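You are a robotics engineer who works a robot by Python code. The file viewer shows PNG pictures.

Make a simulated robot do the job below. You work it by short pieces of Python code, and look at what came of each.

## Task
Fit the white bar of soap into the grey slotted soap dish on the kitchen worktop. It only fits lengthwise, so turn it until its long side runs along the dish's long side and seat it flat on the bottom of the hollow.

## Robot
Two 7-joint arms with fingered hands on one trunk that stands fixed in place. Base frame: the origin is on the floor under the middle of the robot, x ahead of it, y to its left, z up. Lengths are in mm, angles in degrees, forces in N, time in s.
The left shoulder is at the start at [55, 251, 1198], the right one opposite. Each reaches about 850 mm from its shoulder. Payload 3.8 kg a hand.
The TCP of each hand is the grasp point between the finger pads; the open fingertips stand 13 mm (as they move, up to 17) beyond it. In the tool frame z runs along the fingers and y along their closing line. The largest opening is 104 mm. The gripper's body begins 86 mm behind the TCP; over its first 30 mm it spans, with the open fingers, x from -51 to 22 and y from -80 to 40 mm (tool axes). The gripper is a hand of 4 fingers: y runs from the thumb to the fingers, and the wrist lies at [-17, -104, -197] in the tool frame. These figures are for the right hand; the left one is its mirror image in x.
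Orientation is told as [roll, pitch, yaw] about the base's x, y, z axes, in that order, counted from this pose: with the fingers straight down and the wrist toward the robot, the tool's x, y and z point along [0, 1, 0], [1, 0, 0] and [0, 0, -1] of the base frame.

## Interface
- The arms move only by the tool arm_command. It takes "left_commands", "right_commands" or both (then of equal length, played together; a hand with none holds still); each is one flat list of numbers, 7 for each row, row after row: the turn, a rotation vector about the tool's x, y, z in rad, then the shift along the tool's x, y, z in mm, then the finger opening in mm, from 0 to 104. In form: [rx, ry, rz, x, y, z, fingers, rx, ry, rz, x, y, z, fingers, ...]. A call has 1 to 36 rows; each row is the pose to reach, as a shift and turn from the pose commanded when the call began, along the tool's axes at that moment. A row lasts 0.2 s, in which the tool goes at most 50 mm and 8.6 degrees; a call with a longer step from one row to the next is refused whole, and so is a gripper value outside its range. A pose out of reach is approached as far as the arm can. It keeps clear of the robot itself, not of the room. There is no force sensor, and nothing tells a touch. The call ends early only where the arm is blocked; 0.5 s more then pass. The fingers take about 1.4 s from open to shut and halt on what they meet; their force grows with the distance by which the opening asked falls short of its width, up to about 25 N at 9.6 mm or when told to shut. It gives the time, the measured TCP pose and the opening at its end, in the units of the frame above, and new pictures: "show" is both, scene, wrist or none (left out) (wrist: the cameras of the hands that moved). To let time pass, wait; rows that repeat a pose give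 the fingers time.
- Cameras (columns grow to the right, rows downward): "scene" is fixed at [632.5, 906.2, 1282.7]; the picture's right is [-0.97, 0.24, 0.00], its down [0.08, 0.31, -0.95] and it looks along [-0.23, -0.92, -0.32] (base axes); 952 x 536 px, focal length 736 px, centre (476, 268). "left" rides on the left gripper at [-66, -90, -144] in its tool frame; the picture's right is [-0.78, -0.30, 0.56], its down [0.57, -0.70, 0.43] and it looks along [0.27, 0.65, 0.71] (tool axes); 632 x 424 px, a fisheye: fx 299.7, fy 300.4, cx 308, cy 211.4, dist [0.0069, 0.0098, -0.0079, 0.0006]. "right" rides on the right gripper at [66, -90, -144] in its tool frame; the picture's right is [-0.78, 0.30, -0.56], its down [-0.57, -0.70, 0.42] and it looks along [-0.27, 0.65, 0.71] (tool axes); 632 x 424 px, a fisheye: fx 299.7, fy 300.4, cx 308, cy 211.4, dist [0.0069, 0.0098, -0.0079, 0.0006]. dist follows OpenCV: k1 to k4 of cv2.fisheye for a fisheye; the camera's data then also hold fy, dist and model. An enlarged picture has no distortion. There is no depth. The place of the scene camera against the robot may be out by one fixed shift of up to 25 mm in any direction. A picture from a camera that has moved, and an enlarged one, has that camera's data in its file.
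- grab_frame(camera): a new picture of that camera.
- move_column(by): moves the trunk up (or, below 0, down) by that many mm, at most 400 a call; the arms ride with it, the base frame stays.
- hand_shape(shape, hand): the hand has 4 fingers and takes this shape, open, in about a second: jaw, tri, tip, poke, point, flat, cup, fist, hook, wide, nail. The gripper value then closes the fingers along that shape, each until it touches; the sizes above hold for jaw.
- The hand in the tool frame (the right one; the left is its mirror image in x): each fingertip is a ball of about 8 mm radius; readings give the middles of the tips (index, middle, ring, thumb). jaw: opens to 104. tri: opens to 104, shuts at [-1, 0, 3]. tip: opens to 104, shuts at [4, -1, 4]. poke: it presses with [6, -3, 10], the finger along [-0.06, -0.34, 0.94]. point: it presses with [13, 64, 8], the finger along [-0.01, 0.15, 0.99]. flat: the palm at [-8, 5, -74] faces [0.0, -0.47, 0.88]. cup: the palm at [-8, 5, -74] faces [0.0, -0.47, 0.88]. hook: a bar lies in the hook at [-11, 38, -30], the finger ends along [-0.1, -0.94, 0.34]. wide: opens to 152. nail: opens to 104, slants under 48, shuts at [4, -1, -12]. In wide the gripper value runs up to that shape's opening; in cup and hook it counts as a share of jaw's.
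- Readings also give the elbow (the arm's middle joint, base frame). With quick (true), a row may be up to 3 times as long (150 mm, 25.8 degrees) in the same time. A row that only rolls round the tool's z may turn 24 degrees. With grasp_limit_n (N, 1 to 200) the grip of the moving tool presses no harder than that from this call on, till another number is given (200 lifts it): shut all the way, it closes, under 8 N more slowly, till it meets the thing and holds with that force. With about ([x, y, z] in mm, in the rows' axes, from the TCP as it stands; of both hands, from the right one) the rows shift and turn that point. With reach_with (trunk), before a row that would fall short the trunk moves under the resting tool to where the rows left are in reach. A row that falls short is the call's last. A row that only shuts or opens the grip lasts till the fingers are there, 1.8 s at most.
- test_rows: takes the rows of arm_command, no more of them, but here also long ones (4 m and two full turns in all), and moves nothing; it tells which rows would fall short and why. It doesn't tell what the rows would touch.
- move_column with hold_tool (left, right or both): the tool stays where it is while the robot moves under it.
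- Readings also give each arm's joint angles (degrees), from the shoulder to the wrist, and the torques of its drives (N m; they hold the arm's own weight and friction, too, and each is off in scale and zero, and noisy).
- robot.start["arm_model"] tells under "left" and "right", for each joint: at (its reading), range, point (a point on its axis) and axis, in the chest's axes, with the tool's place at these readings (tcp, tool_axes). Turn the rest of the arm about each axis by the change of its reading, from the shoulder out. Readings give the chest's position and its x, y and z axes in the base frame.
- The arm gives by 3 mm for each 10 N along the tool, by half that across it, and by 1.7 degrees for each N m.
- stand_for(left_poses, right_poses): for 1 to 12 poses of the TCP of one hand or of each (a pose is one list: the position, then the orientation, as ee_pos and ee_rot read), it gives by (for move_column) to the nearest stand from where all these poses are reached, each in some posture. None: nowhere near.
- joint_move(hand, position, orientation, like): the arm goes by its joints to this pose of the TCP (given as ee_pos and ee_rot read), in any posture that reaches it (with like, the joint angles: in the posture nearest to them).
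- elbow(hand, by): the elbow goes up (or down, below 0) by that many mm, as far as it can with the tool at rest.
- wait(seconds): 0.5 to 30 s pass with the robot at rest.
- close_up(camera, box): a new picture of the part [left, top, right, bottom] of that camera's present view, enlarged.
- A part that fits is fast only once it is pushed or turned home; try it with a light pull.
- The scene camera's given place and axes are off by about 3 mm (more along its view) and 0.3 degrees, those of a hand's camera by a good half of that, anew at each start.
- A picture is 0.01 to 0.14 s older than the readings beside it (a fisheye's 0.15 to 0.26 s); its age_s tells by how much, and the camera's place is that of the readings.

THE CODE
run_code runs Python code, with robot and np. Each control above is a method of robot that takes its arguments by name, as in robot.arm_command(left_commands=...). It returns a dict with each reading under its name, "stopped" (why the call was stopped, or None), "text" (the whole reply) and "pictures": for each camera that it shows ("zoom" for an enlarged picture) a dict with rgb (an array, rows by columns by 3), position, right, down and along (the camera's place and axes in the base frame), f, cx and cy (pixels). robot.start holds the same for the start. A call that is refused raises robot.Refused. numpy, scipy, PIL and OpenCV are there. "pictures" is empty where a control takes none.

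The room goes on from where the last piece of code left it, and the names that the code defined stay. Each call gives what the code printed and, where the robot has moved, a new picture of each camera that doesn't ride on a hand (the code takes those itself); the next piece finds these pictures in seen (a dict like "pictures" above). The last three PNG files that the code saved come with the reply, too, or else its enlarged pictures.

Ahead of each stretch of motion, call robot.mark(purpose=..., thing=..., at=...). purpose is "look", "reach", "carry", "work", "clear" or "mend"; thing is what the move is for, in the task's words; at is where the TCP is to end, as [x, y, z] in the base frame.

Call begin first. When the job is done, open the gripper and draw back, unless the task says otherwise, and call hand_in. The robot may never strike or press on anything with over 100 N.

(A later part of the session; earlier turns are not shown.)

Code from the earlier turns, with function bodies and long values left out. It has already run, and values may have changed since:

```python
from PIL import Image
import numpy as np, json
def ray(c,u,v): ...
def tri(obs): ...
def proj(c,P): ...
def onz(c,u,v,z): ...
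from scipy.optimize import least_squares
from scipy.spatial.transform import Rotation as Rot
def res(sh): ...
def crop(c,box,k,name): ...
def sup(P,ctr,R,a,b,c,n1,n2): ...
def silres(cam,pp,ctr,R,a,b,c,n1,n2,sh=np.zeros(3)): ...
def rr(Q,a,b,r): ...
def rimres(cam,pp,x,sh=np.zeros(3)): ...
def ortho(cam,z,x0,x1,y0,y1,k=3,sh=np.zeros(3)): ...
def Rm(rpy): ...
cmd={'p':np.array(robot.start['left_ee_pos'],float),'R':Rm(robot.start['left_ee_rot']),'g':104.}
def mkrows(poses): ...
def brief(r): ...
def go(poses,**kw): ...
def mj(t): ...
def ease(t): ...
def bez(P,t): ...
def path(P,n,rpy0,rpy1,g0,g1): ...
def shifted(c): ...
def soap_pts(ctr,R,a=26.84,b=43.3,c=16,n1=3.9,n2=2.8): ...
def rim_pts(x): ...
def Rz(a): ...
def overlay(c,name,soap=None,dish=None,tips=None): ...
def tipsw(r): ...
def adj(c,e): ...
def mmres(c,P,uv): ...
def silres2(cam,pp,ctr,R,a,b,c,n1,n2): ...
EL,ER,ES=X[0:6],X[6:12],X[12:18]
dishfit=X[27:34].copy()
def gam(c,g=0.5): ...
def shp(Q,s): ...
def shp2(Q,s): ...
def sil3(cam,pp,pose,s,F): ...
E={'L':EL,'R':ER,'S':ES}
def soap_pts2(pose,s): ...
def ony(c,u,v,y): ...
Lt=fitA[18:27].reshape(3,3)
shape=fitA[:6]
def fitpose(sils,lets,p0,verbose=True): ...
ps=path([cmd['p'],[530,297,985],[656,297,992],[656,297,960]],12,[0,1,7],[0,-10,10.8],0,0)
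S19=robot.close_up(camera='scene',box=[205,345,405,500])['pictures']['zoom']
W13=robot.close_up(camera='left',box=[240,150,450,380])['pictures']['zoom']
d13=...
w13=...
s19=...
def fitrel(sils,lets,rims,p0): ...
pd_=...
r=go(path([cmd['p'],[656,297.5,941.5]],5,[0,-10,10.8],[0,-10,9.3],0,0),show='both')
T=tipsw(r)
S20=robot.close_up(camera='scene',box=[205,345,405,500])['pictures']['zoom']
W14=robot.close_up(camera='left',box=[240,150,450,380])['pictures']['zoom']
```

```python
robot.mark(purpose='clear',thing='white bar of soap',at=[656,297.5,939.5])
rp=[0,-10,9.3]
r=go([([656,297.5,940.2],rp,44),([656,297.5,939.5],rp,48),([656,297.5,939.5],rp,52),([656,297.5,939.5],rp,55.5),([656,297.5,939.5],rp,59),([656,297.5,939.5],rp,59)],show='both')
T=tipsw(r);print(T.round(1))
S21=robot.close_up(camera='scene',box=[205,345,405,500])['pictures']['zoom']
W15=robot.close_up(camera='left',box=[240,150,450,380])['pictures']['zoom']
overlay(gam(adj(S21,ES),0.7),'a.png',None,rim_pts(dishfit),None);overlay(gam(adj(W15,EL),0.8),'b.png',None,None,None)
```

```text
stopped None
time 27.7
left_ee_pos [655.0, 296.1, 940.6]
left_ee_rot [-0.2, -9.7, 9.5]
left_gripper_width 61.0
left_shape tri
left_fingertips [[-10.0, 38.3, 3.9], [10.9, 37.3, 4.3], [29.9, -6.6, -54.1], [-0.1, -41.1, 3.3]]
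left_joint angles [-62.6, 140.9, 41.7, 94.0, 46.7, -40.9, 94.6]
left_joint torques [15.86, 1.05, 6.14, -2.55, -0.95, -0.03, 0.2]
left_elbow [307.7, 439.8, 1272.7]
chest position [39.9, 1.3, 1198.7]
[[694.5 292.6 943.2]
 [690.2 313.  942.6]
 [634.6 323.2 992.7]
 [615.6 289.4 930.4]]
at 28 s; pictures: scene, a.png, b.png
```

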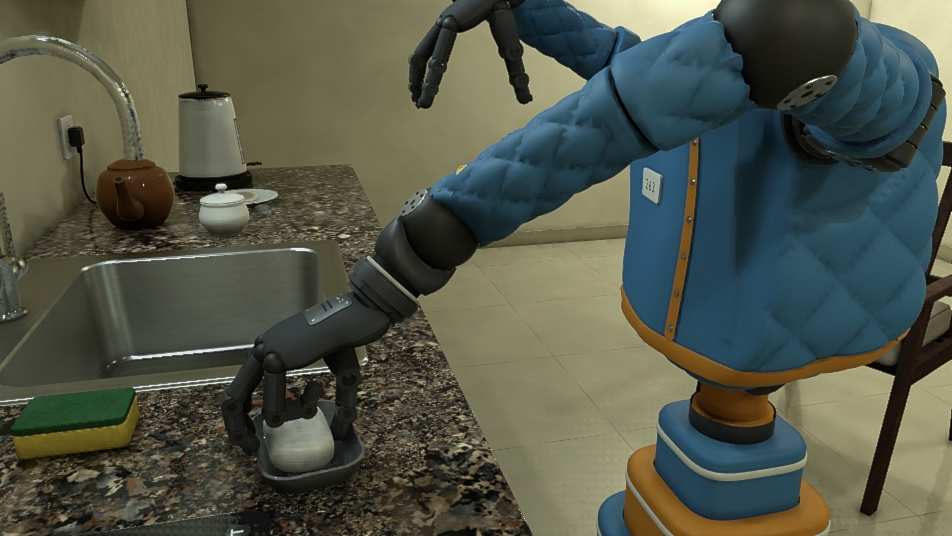

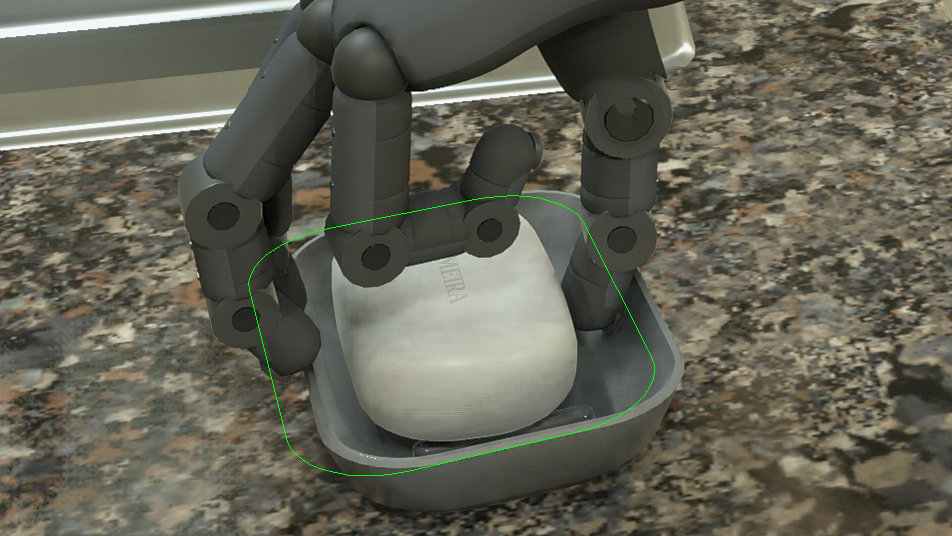

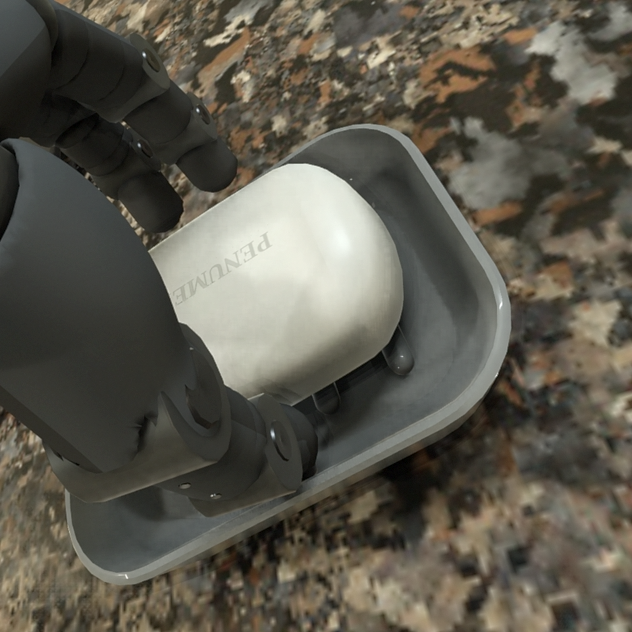

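```python
d15=[(280,163),(320,137),(345,127),(372,124),(398,130),(415,148),(450,197),(490,254),(506,285),(511,320),(505,360),(490,390),(462,420),(400,453),(320,494),(240,534),(160,574),(130,584),(105,581),(83,563),(69,530),(65,495)]
ds21=[(302,238),(320,230),(540,191),(570,194),(640,275),(660,315),(680,355),(683,372),(672,395),(645,413),(590,430),(500,451),(420,467),(380,469),(345,461),(322,442),(308,390)]
s21=[(330,280),(335,320),(345,365),(358,402),(378,425),(410,438),(450,441),(500,433),(545,417),(568,393),(577,355),(572,315),(558,275),(538,238),(522,218)]
w15=[(150,250),(200,216),(250,183),(280,166),(305,163),(330,172),(360,194),(388,228),(401,265),(403,300),(397,330),(382,352),(340,378),(295,404)]
def rimres6(cam,pp,x):
    R=Rot.from_euler('xyz',x[3:6],degrees=True).as_matrix();n=R[:,2];P=[]
    for u,v in pp:
        o,d=ray(cam,u,v);P.append(o+d*((x[:3]-o)@n)/(d@n))
    return rr(((np.array(P)-x[:3])@R)[:,:2],*dishfit[4:7])
def fitboth(sils,lets,rims,p0,d0,off0):
    def rs(x):
        p=x[:6];out=[(x[6:9]-off0)/1.0];R=Rot.from_euler('xyz',p[3:6],degrees=True).as_matrix()
        def cam(k,c):
            c=adj(c,E[k])
            if k=='L': c['position']=c['position']+x[6:9]
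            return c
        for k,c,pp in sils: out.append(sil3(cam(k,c),pp,p,shape,shp))
        for k,c,pp in rims: out.append(rimres6(cam(k,c),pp,x[9:15]))
        for i,k,c,uv in lets: out.append(2*mmres(cam(k,c),p[:3]+R@Lt[i],uv))
        return np.concatenate(out)
    o=least_squares(rs,np.r_[p0,off0,d0]);x=o.x;print('soap',x[:6].round(1),'off',x[6:9].round(1),'dish',x[9:].round(1),o.fun.std().round(2))
    Rd=Rot.from_euler('xyz',x[12:15],degrees=True).as_matrix();print('soap in dish',(Rd.T@(x[:3]-x[9:12])).round(1));return x
x=fitboth([('S',S21,s21),('L',W15,w15)],[(0,'S',S21,(468,299)),(1,'L',W15,(272,246)),(2,'L',W15,(264,232))],[('L',W15,d15),('S',S21,ds21)],[650,295,935,0,-3,9],[643,295,934,0,0,9],pd_[6:9])
Rs=Rot.from_euler('xyz',x[3:6],degrees=True).as_matrix()
print('tips in soap frame',(Rs.T@(T+x[6:9]-x[:3]).T).T.round(1))
S22=robot.close_up(camera='scene',box=[240,410,380,500])['pictures']['zoom'];Image.fromarray(gam(S22,0.6)['rgb']).save('a.png')
```

```text
soap [649.  294.2 935.7  -1.8  -4.8   7.8] off [ 0.1 -1.9  2.8] dish [642.9 294.5 934.2  -0.4  -0.7   8.2] 0.54
soap in dish [ 6.  -1.2  1.5]
tips in soap frame [[ 45.5  -9.9   6.3]
 [ 43.9  10.9   6.4]
 [ -5.4  26.9  61.3]
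 [-33.9  -2.1   0.3]]
at 28 s; pictures: a.png
```

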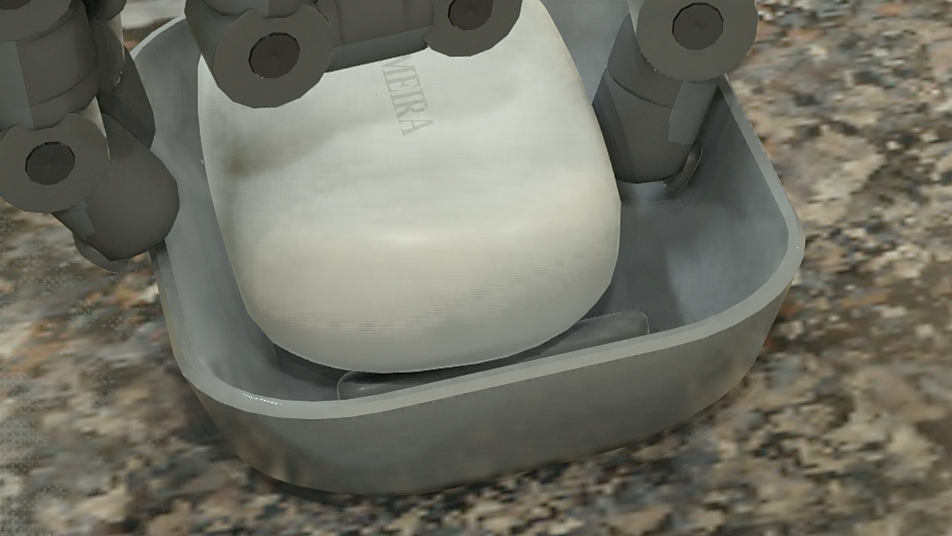

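```python
robot.mark(purpose='clear',thing='white bar of soap',at=[585,320,1060])
ps=path([cmd['p'],[656,297.5,990],[656,297.5,1030],[585,320,1060]],11,[0,-10,9.3],[0,-10,9.3],59,59)
ps=[(p,rp,59 if p[2]<975 else min(104,59+(p[2]-965)*0.6)) for p,rp,g in ps]
for p,rp,g in ps: print(p.round(1),round(g))
r=go(ps,show='both')
S23=robot.close_up(camera='scene',box=[225,385,385,505])['pictures']['zoom']
W16=r['pictures']['left']
R12=robot.close_up(camera='right',box=[105,90,190,162])['pictures']['zoom']
Image.fromarray(gam(S23,0.7)['rgb']).save('a.png');Image.fromarray(W16['rgb']).save('b.png');Image.fromarray(R12['rgb']).save('c.png')
```

```text
[656.  297.5 942.6] 59
[656.  297.5 951.8] 59
[655.6 297.6 966.2] 59
[653.7 298.2 984.7] 71
[ 648.2  300.  1005. ] 83
[ 637.3  303.4 1023.8] 94
[ 622.8  308.  1038.4] 103
[ 608.   312.7 1048.5] 104
[ 595.8  316.6 1055.1] 104
[ 587.8  319.1 1058.8] 104
[ 585.  320. 1060.] 104
stopped None
time 30.4
left_ee_pos [584.4, 317.6, 1059.3]
left_ee_rot [-0.2, -9.7, 9.5]
left_gripper_width 103.9
left_shape tri
left_fingertips [[-12.3, 58.8, 2.1], [10.9, 59.5, 4.4], [29.9, -6.6, -54.1], [0.1, -60.2, 1.1]]
left_joint angles [-39.9, 128.9, 39.1, 112.2, 60.1, -50.3, 82.0]
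left_joint torques [13.72, 3.29, 6.5, -3.45, -0.91, 0.22, 0.09]
left_elbow [224.4, 489.7, 1335.0]
chest position [39.3, 0.4, 1199.7]
at 30 s; pictures: scene, a.png, b.png, c.png
```

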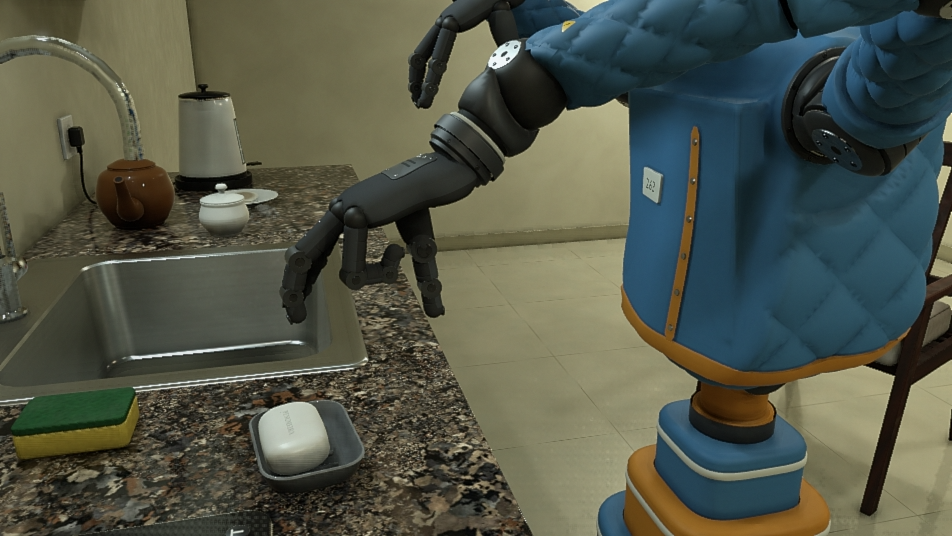

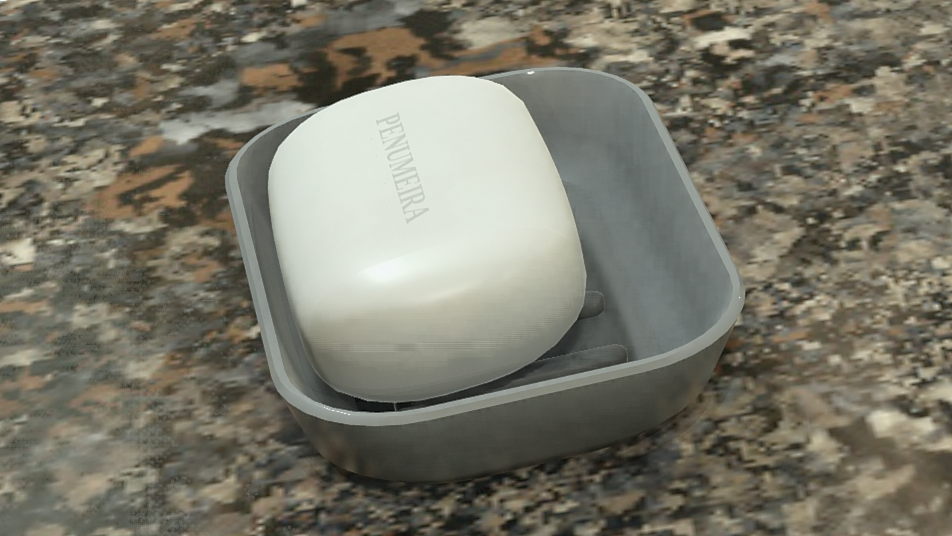

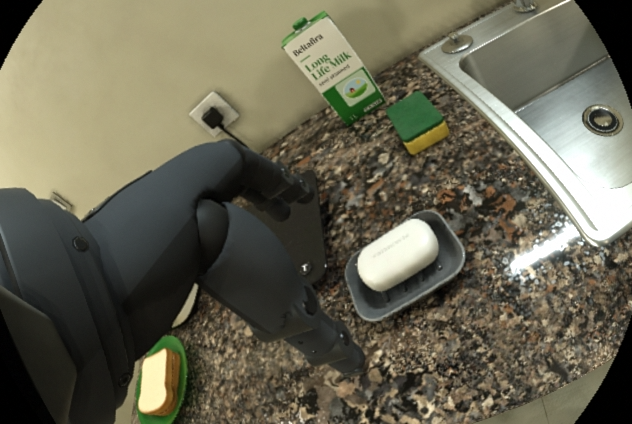

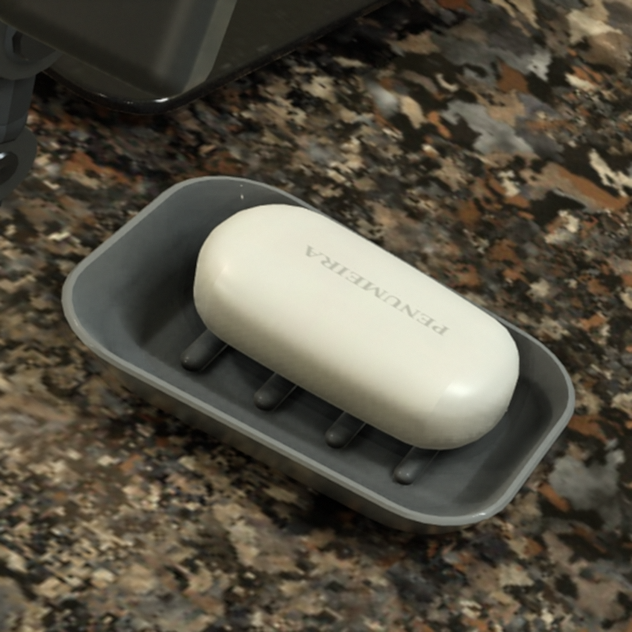

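```python
W17=robot.close_up(camera='left',box=[335,195,475,335])['pictures']['zoom']
Image.fromarray(gam(W17,0.8)['rgb']).save('b.png')
s23=[(268,190),(272,160),(287,137),(320,110),(370,90),(420,78),(465,75),(500,85),(523,102),(545,145),(568,200),(583,255),(586,290),(578,318),(555,345),(515,371),(460,391),(410,401),(370,401),(338,392),(318,370),(298,320),(278,250)]
ds23=[(225,180),(232,157),(255,135),(290,118),(500,73),(550,67),(600,70),(635,85),(650,102),(690,180),(730,255),(745,292),(735,322),(705,346),(660,363),(550,390),(420,421),(360,427),(315,419),(285,402),(271,375),(248,280),(230,205)]
r12=[(193,290),(198,255),(215,228),(245,209),(280,204),(310,209),(360,237),(420,272),(480,307),(508,330),(519,360),(516,390),(500,420),(470,442),(435,449),(405,442),(350,415),(290,381),(235,350),(205,324)]
dr12=[(62,298),(70,273),(115,230),(165,189),(190,179),(220,176),(255,181),(290,197),(520,330),(550,350),(570,378),(575,402),(565,425),(535,470),(508,508),(485,521),(450,526),(415,521),(380,505),(290,454),(190,400),(105,357),(75,332)]
def fitboth2(sils,lets,rims,p0,d0):
    def rs(x):
        p=x[:6];out=[x[6:9]/2.0,x[15:18]/2.0];R=Rot.from_euler('xyz',p[3:6],degrees=True).as_matrix()
        def cam(k,c):
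            c=adj(c,E[k])
            if k=='L': c['position']=c['position']+x[6:9]
            if k=='R': c['position']=c['position']+x[15:18]
            return c
        for k,c,pp in sils: out.append(sil3(cam(k,c),pp,p,shape,shp))
        for k,c,pp in rims: out.append(rimres6(cam(k,c),pp,x[9:15]))
        for i,k,c,uv in lets: out.append(2*mmres(cam(k,c),p[:3]+R@Lt[i],uv))
        return np.concatenate(out)
    o=least_squares(rs,np.r_[p0,0,0,0,d0,0,0,0]);x=o.x;print('soap',x[:6].round(1),'off',x[6:9].round(1),x[15:].round(1),'dish',x[9:15].round(1),o.fun.std().round(2))
    Rd=Rot.from_euler('xyz',x[12:15],degrees=True).as_matrix();print('soap in dish',(Rd.T@(x[:3]-x[9:12])).round(1));return x
xf=fitboth2([('S',S23,s23),('R',R12,r12)],[(0,'S',S23,(428,209)),(1,'S',S23,(398,113)),(2,'S',S23,(376,120)),(0,'R',R12,(303,256)),(1,'R',R12,(439,336)),(2,'R',R12,(449,327))],[('R',R12,dr12),('S',S23,ds23)],[652,295,935,0,5,9],[643,295,934,0,0,9])
```

```text
soap [653.  295.5 935.9  -0.6   5.5   7.9] off [ 0. -0. -0.] [ 0.6  0.8 -0.6] dish [642.9 294.6 934.4   0.1   0.5   8.8] 0.49
soap in dish [10.  -0.6  1.7]
at 30 s; pictures: b.png
```

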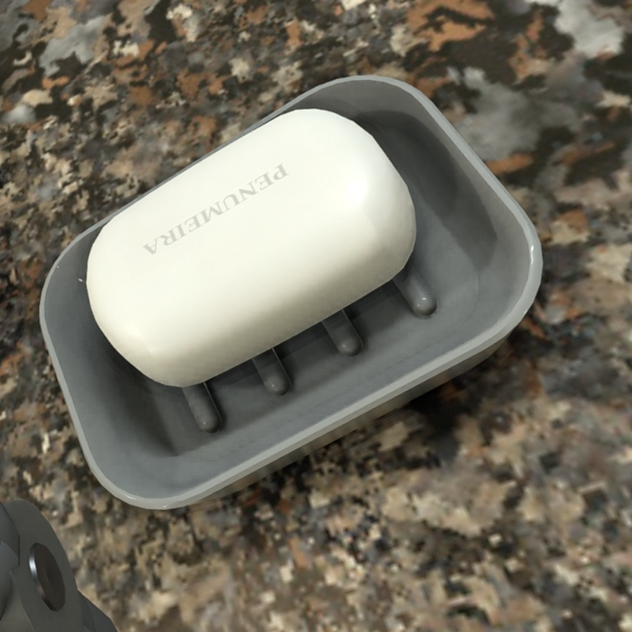

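```python
def pred_tips(c,rpy,tips): return np.array(tips)@Rm(rpy).T+np.array(c)
for S,uv,c,rp,tp in ((S19,(299,274),[656,297,960],[0,-10,10.8],[11.1,30.6,3.5]),(S20,(309,334),[656,297.5,941.5],[0,-10,9.3],[11.1,30.6,3.5]),(S21,(289,343),[656,297.5,939.5],[0,-10,9.3],[10.9,37.8,4.1])):
    p=pred_tips(c,rp,tp);print((ony(adj(S,ES),*uv,p[1]-3.2)-p).round(1))
D=xf[9:15].copy();u=np.array([np.cos(np.radians(8.5)),np.sin(np.radians(8.5)),0])
print(D[:3]-3.5*u+[0,0,5.7])
```

```text
[-0.6 -3.2 -0.6]
[-1.8 -3.2  0.9]
[-4.1 -3.2  1. ]
[639.46669099 294.11969476 940.0553354 ]
at 30 s; pictures: none, as the robot has not moved
```

```python
robot.mark(purpose='mend',thing='white bar of soap',at=[641,297,940])
rp=[0,-10,8.5]
ps=path([cmd['p'],[641.3,297.3,1020],[641.3,297.3,985],[641.3,297.3,940]],10,[0,-10,9.3],rp,104,92)
r=go(ps,show='both')
T=tipsw(r);print(T.round(1))
S24=robot.close_up(camera='scene',box=[205,375,405,505])['pictures']['zoom']
W18=robot.close_up(camera='left',box=[240,150,450,390])['pictures']['zoom']
df2=np.r_[D[:3],D[5],dishfit[4:7]]
overlay(gam(adj(S24,ES),0.7),'a.png',soap_pts2(xf[:6],shape),rim_pts(df2),T);overlay(gam(adj(W18,EL),0.8),'b.png',None,None,None)
```

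```text
stopped None
time 32.7
left_ee_pos [639.4, 296.5, 941.9]
left_ee_rot [-0.4, -10.0, 8.6]
left_gripper_width 91.4
left_shape tri
left_fingertips [[-11.7, 54.4, 4.4], [10.5, 53.7, 4.3], [29.9, -6.6, -54.1], [-0.4, -54.8, 2.8]]
left_joint angles [-61.8, 138.6, 41.7, 97.9, 44.0, -41.8, 95.7]
left_joint torques [15.9, 1.34, 6.82, -2.58, -1.0, -0.04, 0.15]
left_elbow [298.9, 446.3, 1277.9]
chest position [39.6, 0.3, 1199.7]
[[694.9 293.  947.1]
 [690.9 314.9 946.9]
 [619.2 324.1 993.8]
 [586.6 288.1 929.6]]
at 33 s; pictures: scene, a.png, b.png
```

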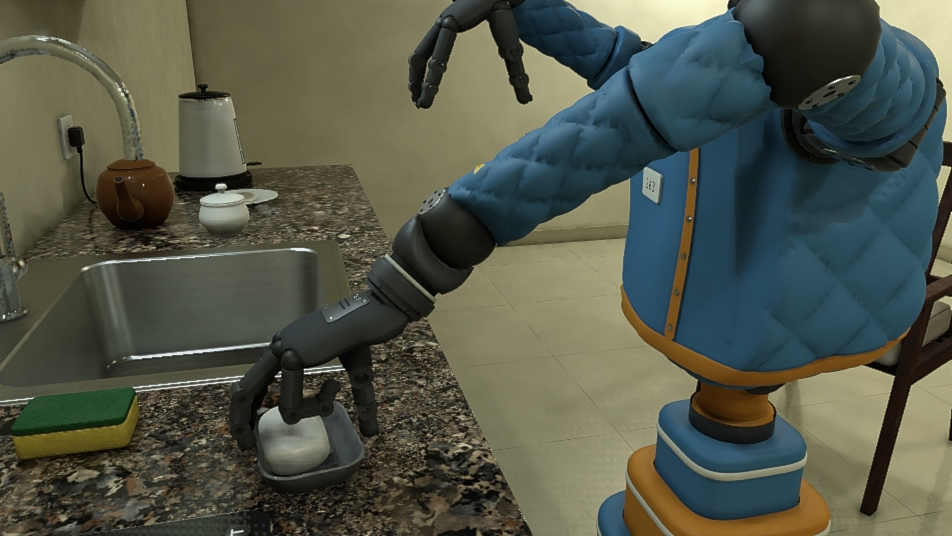

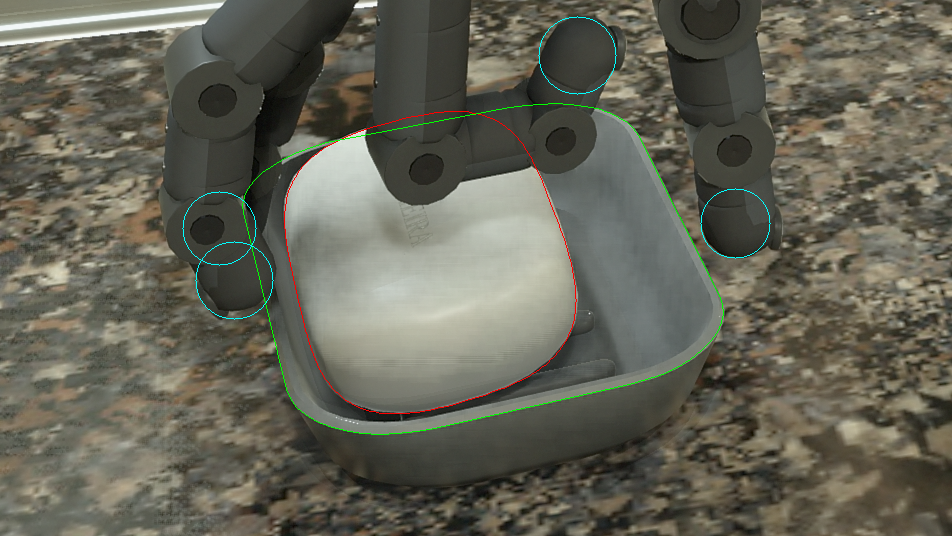

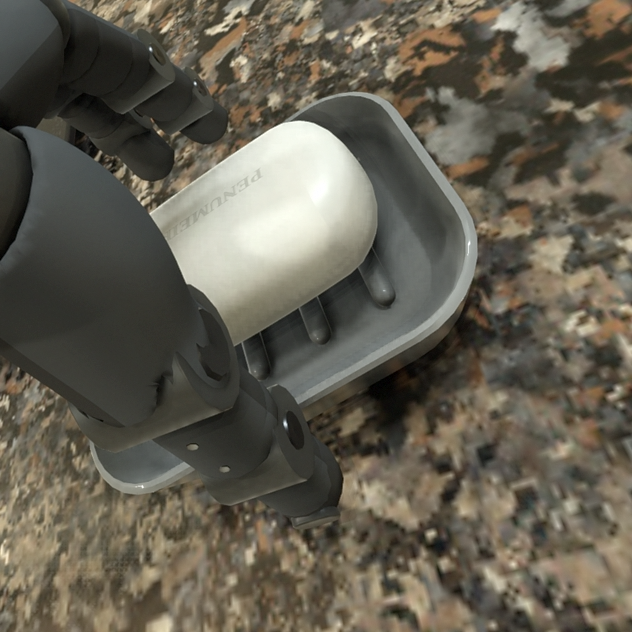

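```python
p0=cmd['p'].copy()
robot.mark(purpose='mend',thing='white bar of soap',at=[float(v) for v in (p0-6.3*u+[0,0,-1]).round(1)])
gs=[87.5,83,79,75,71.5]
ps=[(p0+(-6.3*u+np.array([0,0,-1.0]))*(92-g)/20.5,rp,g) for g in gs]
r=go(ps+[ps[-1]],show='both')
T=tipsw(r);print(T.round(1))
S25=robot.close_up(camera='scene',box=[205,375,405,505])['pictures']['zoom']
W19=robot.close_up(camera='left',box=[240,150,450,390])['pictures']['zoom']
goal=np.r_[D[:3]+[0,0,1.6],0,-3.7,D[5]]
overlay(gam(adj(S25,ES),0.7),'a.png',soap_pts2(goal,shape),rim_pts(df2),None);overlay(gam(adj(W19,EL),0.8),'b.png',None,None,None)
```

```text
stopped None
time 34.4
left_ee_pos [634.5, 296.0, 939.3]
left_ee_rot [-0.4, -10.0, 8.6]
left_gripper_width 70.9
left_shape tri
left_fingertips [[-11.7, 41.0, 4.1], [10.6, 42.0, 3.7], [29.8, -7.1, -58.2], [0.5, -40.0, 3.6]]
left_joint angles [-61.8, 138.0, 41.7, 99.4, 42.8, -42.8, 96.7]
left_joint torques [15.39, 1.84, 6.22, -2.56, -1.01, 0.01, 0.18]
left_elbow [297.2, 452.2, 1279.7]
chest position [39.5, 0.3, 1199.7]
[[676.9 290.5 942.5]
 [674.5 312.7 942.9]
 [613.1 323.3 995.2]
 [596.1 290.7 928.8]]
at 34 s; pictures: scene, a.png, b.png
```

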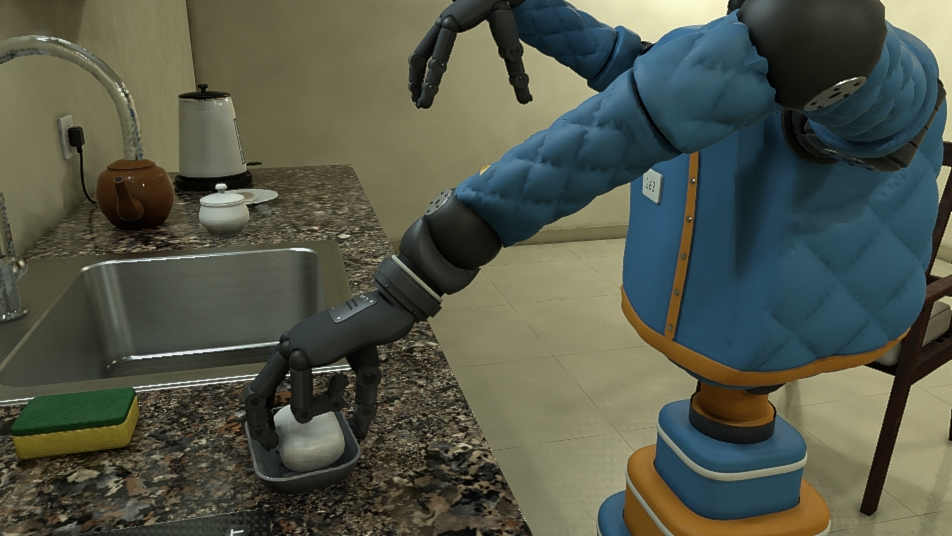

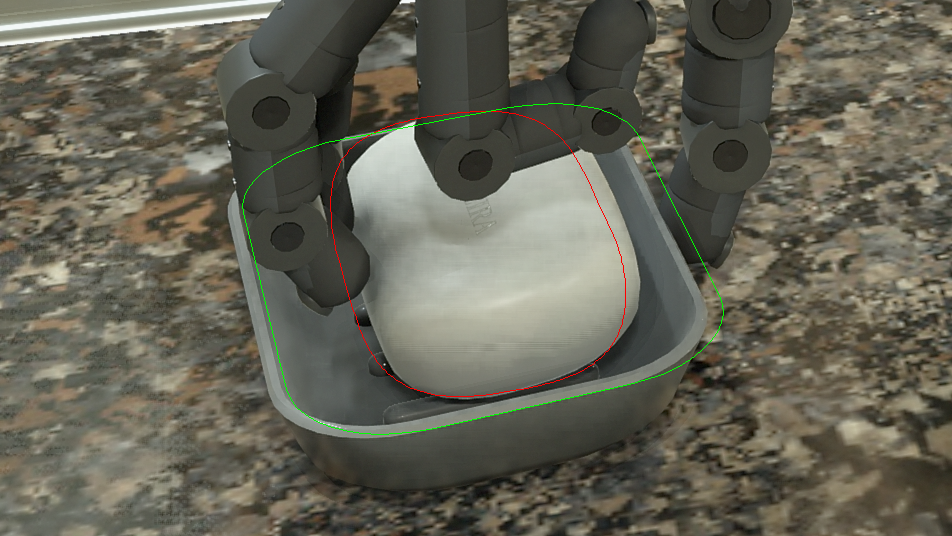

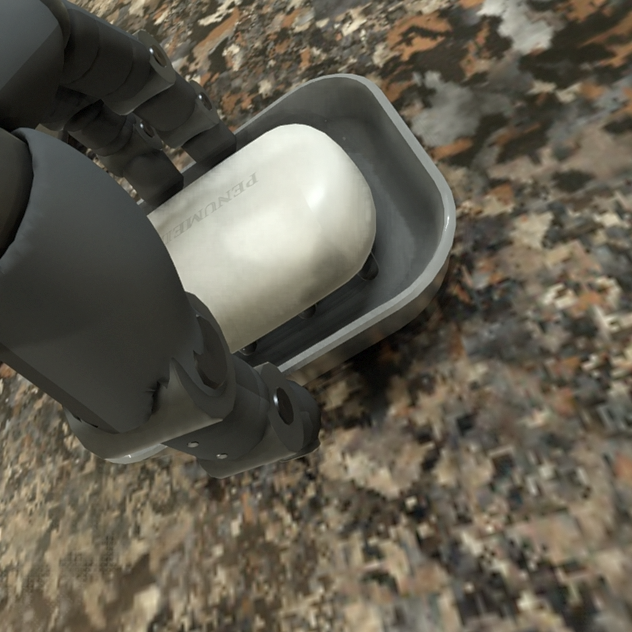

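```python
S26=robot.close_up(camera='scene',box=[230,385,390,505])['pictures']['zoom']
W20=robot.close_up(camera='left',box=[260,160,440,360])['pictures']['zoom']
R13=robot.close_up(camera='right',box=[105,90,190,162])['pictures']['zoom']
for n,z in (('a',gam(S26,0.7)),('b',gam(W20,0.8)),('c',R13)): Image.fromarray(z['rgb']).save(n+'.png')
```

```text
at 34 s; pictures: a.png, b.png, c.png
```

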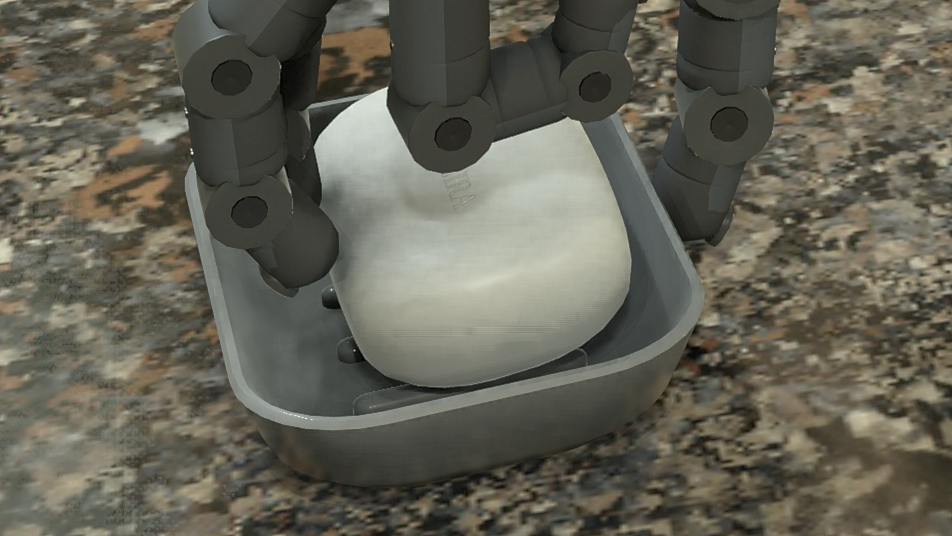

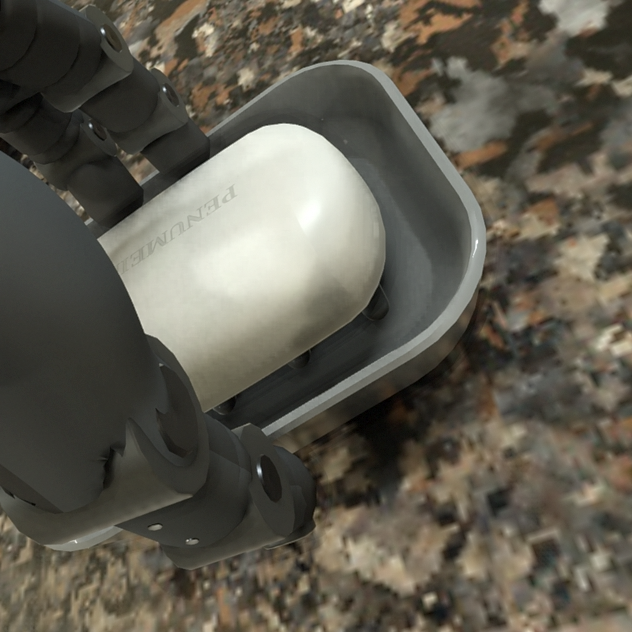

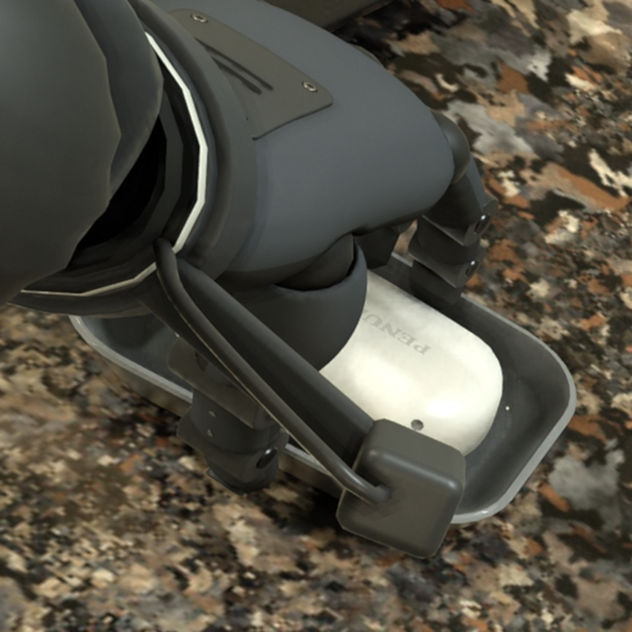

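```python
s26=[(315,147),(328,125),(355,104),(385,89),(333,280),(348,325),(363,358),(385,377),(420,386),(460,387),(510,376),(560,356),(600,332),(625,300),(631,265),(626,230),(610,185),(582,125)]
ds26=[(185,182),(190,210),(210,290),(228,380),(240,402),(270,422),(320,430),(370,426),(480,402),(590,376),(650,358),(688,335),(705,305),(700,280),(665,210),(622,118),(315,104),(360,95)]
w20=[(100,237),(150,202),(200,167),(245,135),(265,126),(285,123),(310,129),(340,153),(368,187),(383,225),(385,260),(378,287),(363,310),(320,340),(260,378),(205,412)]
dw20=[(210,131),(250,101),(290,74),(320,62),(350,60),(375,66),(392,85),(425,129),(462,177),(480,208),(487,240),(482,275),(467,308),(440,342),(400,368),(340,402),(275,439),(85,549)]
xg=fitboth2([('S',S26,s26),('L',W20,w20)],[(0,'S',S26,(477,196)),(1,'L',W20,(239,196)),(2,'L',W20,(234,186)),(1,'R',R13,(420,355)),(2,'R',R13,(430,347))],[('L',W20,dw20),('S',S26,ds26)],[641,295,935,0,5,9],[646,295,934,0,0,9])
Rs=Rot.from_euler('xyz',xg[3:6],degrees=True).as_matrix()
print('middle tip', ony(adj(S26,ES),298,248,T[1][1]-1.8).round(1),T[1])
```

```text
soap [641.  293.7 936.2  -0.3   7.2  10.7] off [-0.3  1.1  1.2] [ 0.1 -0.2 -0. ] dish [645.4 295.  934.    0.1   0.2   7.8] 0.72
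soap in dish [-4.6 -0.7  2.1]
middle tip [671.7 310.9 944. ] [674.46365897 312.73808717 942.87664646]
at 34 s; pictures: none, as the robot has not moved
```

```python
p=pred_tips([641.3,297.3,940],rp,[-0.4,-54.8,2.8]);off=ony(adj(S24,ES),736,221,p[1]-2.5)-p;print('thumb offset',off.round(1))
def ballpos(pose,al,yoff=0):
    Q=soap_pts2(pose,shape);uu=Rz(pose[5])[:,0];vv=Rz(pose[5])[:,1]
    n=-uu*np.cos(np.radians(al))+np.array([0,0,1])*np.sin(np.radians(al))
    q=Q[(Q@n).argmax()];q=q+vv*(yoff-(q-pose[:3])@vv)
    return q+8*n,n
B0,n=ballpos(xg[:6],50,3);print('first touch',B0.round(1),n.round(2))
goal=np.r_[xg[9:11],936,0,-3.7,xg[14]];B1,_=ballpos(goal,44,3);print('at goal',B1.round(1),'push',(B1-B0).round(1))
G=84;tipT=np.array([0,-(G/2+9.3),2.6])
def cmd_for(B): return B-off-Rm(rp)@tipT
print(cmd['p'].round(1),cmd_for(B0+5*n).round(1),cmd_for(B1).round(1))
```

```text
thumb offset [-2.2 -2.5  1.5]
first touch [612.4 291.4 955. ] [-0.63 -0.12  0.77]
at goal [615.3 293.9 950.8] push [ 2.9  2.5 -4.1]
[635.1 296.4 939. ] [661.  300.7 968.8] [667.1 303.8 960.8]
at 34 s; pictures: none, as the robot has not moved
```

```python
pre=cmd_for(B0+5*n);p0=cmd['p'].copy()
robot.mark(purpose='mend',thing='white bar of soap',at=[668,302,960])
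ps=[(p0,rp,84),(p0+[0,0,0.5],rp,84)]+path([p0+[0,0,0.5],p0+[0,0,38],pre+[-14,-2,8],pre],7,rp,rp,84,84)
r=go(ps,show='both')
T=tipsw(r);print(T.round(1))
S27=robot.close_up(camera='scene',box=[230,385,390,505])['pictures']['zoom']
W21=robot.close_up(camera='left',box=[260,190,440,390])['pictures']['zoom']
df3=np.r_[xg[9:12],xg[14],dishfit[4:7]]
overlay(gam(adj(S27,ES),0.7),'a.png',soap_pts2(xg[:6],shape),rim_pts(df3),[B0+5*n]);overlay(gam(adj(W21,EL),0.8),'b.png',None,None,None)
```

```text
stopped None
time 36.8
left_ee_pos [659.8, 299.0, 969.8]
left_ee_rot [-0.4, -10.0, 8.5]
left_gripper_width 83.9
left_shape tri
left_fingertips [[-10.4, 49.6, 3.8], [11.4, 49.2, 3.7], [29.6, -7.2, -54.9], [-0.4, -50.0, 2.3]]
left_joint angles [-58.9, 140.8, 41.2, 93.3, 52.2, -39.5, 89.1]
left_joint torques [16.12, 1.69, 6.34, -2.6, -0.94, 0.1, 0.16]
left_elbow [297.6, 439.7, 1292.4]
chest position [39.6, 0.3, 1199.7]
[[ 710.3  296.   974.7]
 [ 706.7  317.5  974.6]
 [ 639.   326.2 1022.4]
 [ 611.6  291.4  958.9]]
at 37 s; pictures: scene, a.png, b.png
```

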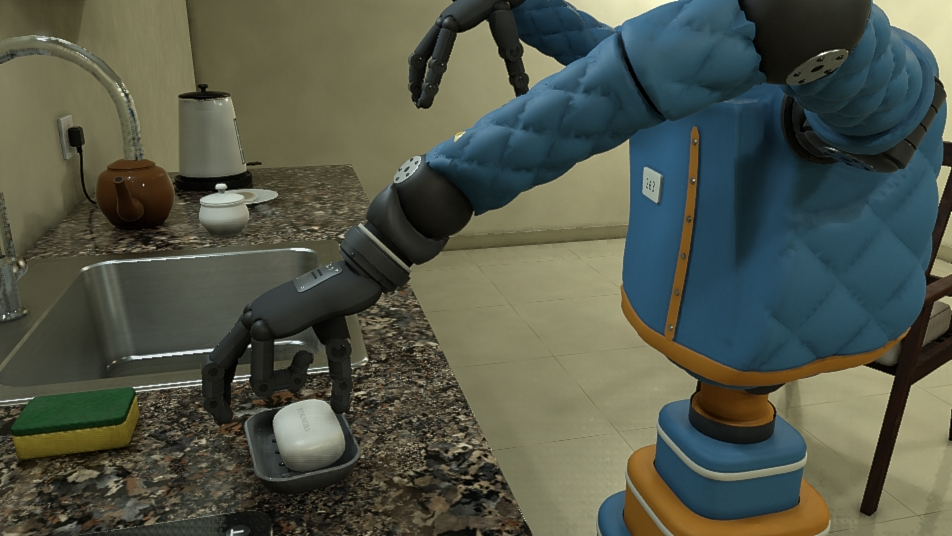

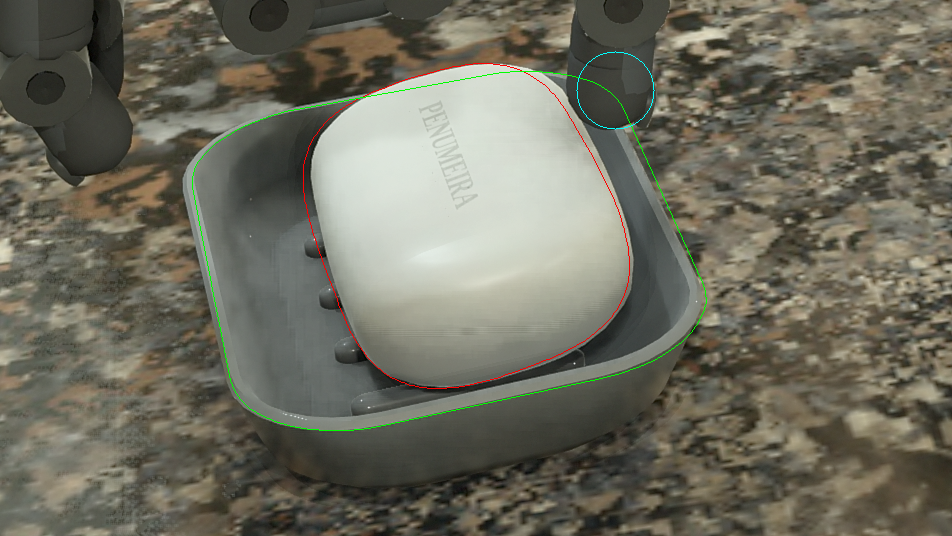

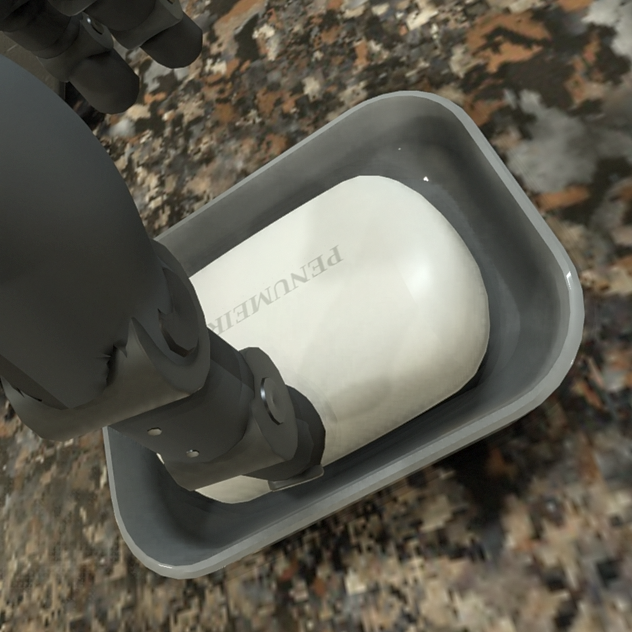

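```python
end=cmd_for(B0+2.6*u+np.array([0,0,-5.2]));print(end.round(1))
r=go(path([cmd['p'],end],5,rp,rp,84,84),show='both')
T=tipsw(r);print(T.round(1))
S28=robot.close_up(camera='scene',box=[230,385,390,505])['pictures']['zoom']
W22=robot.close_up(camera='left',box=[260,190,440,390])['pictures']['zoom']
overlay(gam(adj(S28,ES),0.7),'a.png',soap_pts2(goal,shape),rim_pts(df3),None);overlay(gam(adj(W22,EL),0.8),'b.png',None,None,None)
```

```text
[666.7 301.6 959.8]
stopped None
time 38.2
left_ee_pos [667.5, 299.5, 960.9]
left_ee_rot [-0.4, -10.0, 8.5]
left_gripper_width 83.8
left_shape tri
left_fingertips [[-10.4, 49.6, 3.8], [11.4, 49.2, 3.7], [29.6, -7.2, -54.9], [-0.1, -52.2, 3.4]]
left_joint angles [-60.6, 141.6, 41.4, 91.4, 51.7, -38.5, 89.4]
left_joint torques [16.78, 1.77, 6.11, -3.04, -0.79, 0.04, 0.08]
left_elbow [305.4, 435.0, 1286.8]
chest position [39.5, 0.2, 1199.7]
[[ 718.   296.5  965.8]
 [ 714.4  318.   965.7]
 [ 646.7  326.7 1013.5]
 [ 617.3  291.9  948.5]]
at 38 s; pictures: scene, a.png, b.png
```

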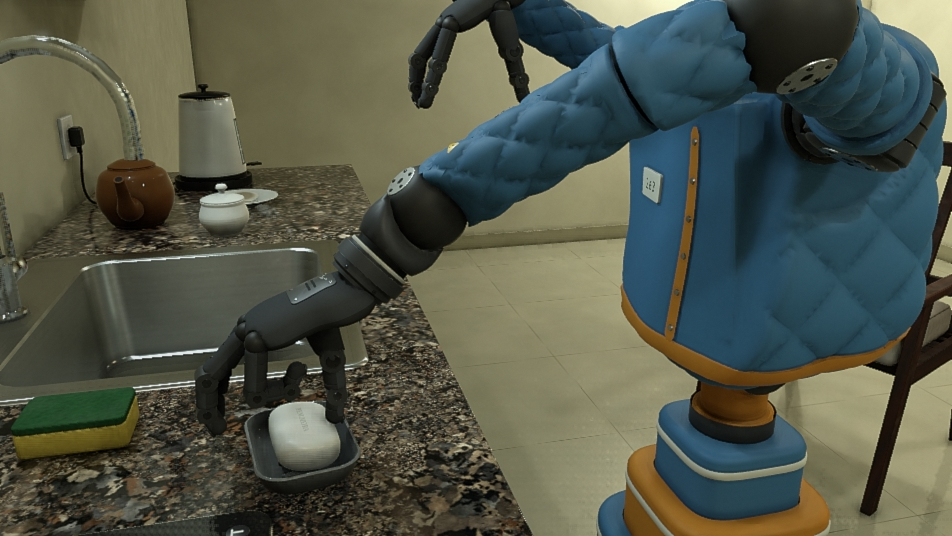

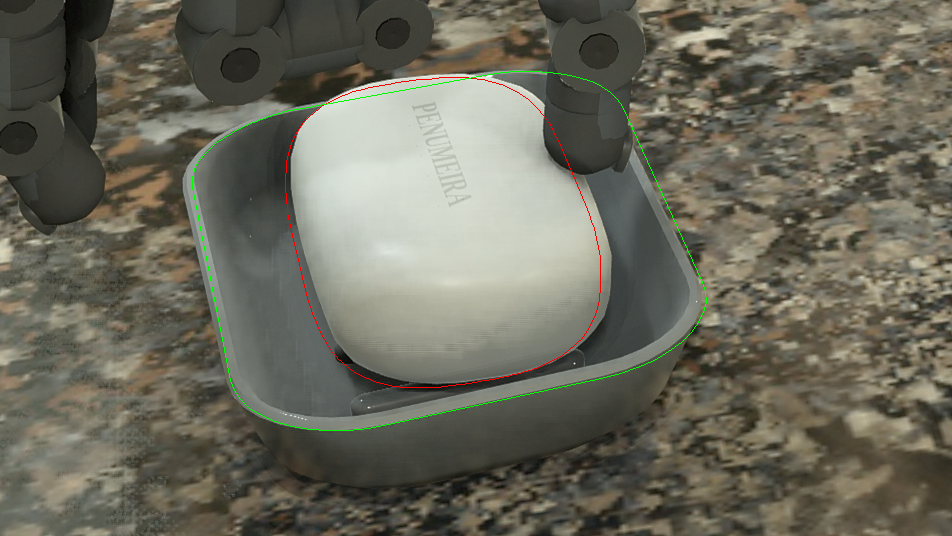

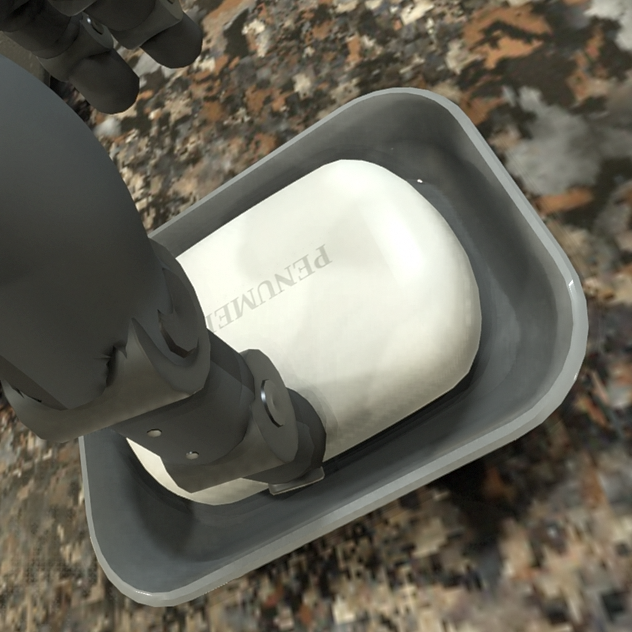

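```python
robot.mark(purpose='clear',thing='white bar of soap',at=[575,320,1065])
p0=cmd['p'].copy();dn=-0.5*u+np.array([0,0,0.87])
ps=[(p0+dn*d,rp,84) for d in (1,2.3,4.5,9)]
Pb=[p0+dn*9,p0+dn*70,[600,312,1050],[575,320,1065]]
for t,g in ((0.07,84),(0.18,88),(0.35,96),(0.55,104),(0.75,104),(0.9,104),(0.98,104),(1,104)): ps.append((bez(Pb,t),rp,g))
r=go(ps,show='both')
S29=robot.close_up(camera='scene',box=[225,385,385,505])['pictures']['zoom']
R14=robot.close_up(camera='right',box=[105,90,190,162])['pictures']['zoom']
W23=robot.close_up(camera='left',box=[330,185,470,325])['pictures']['zoom']
for n_,z in (('a',gam(S29,0.7)),('b',gam(W23,0.8)),('c',R14)): Image.fromarray(z['rgb']).save(n_+'.png')
```

```text
stopped None
time 41.0
left_ee_pos [572.9, 320.9, 1065.0]
left_ee_rot [-0.4, -10.0, 8.6]
left_gripper_width 96.6
left_shape tri
left_fingertips [[-11.7, 57.8, 3.0], [11.2, 59.2, 4.3], [29.6, -7.2, -54.9], [0.0, -59.6, 0.4]]
left_joint angles [-36.8, 127.2, 36.9, 114.7, 60.0, -49.6, 81.2]
left_joint torques [13.48, 3.75, 6.22, -2.64, -0.89, 0.12, 0.12]
left_elbow [213.2, 497.2, 1340.6]
chest position [39.2, 0.4, 1199.7]
at 42 s; pictures: scene, a.png, b.png, c.png
```

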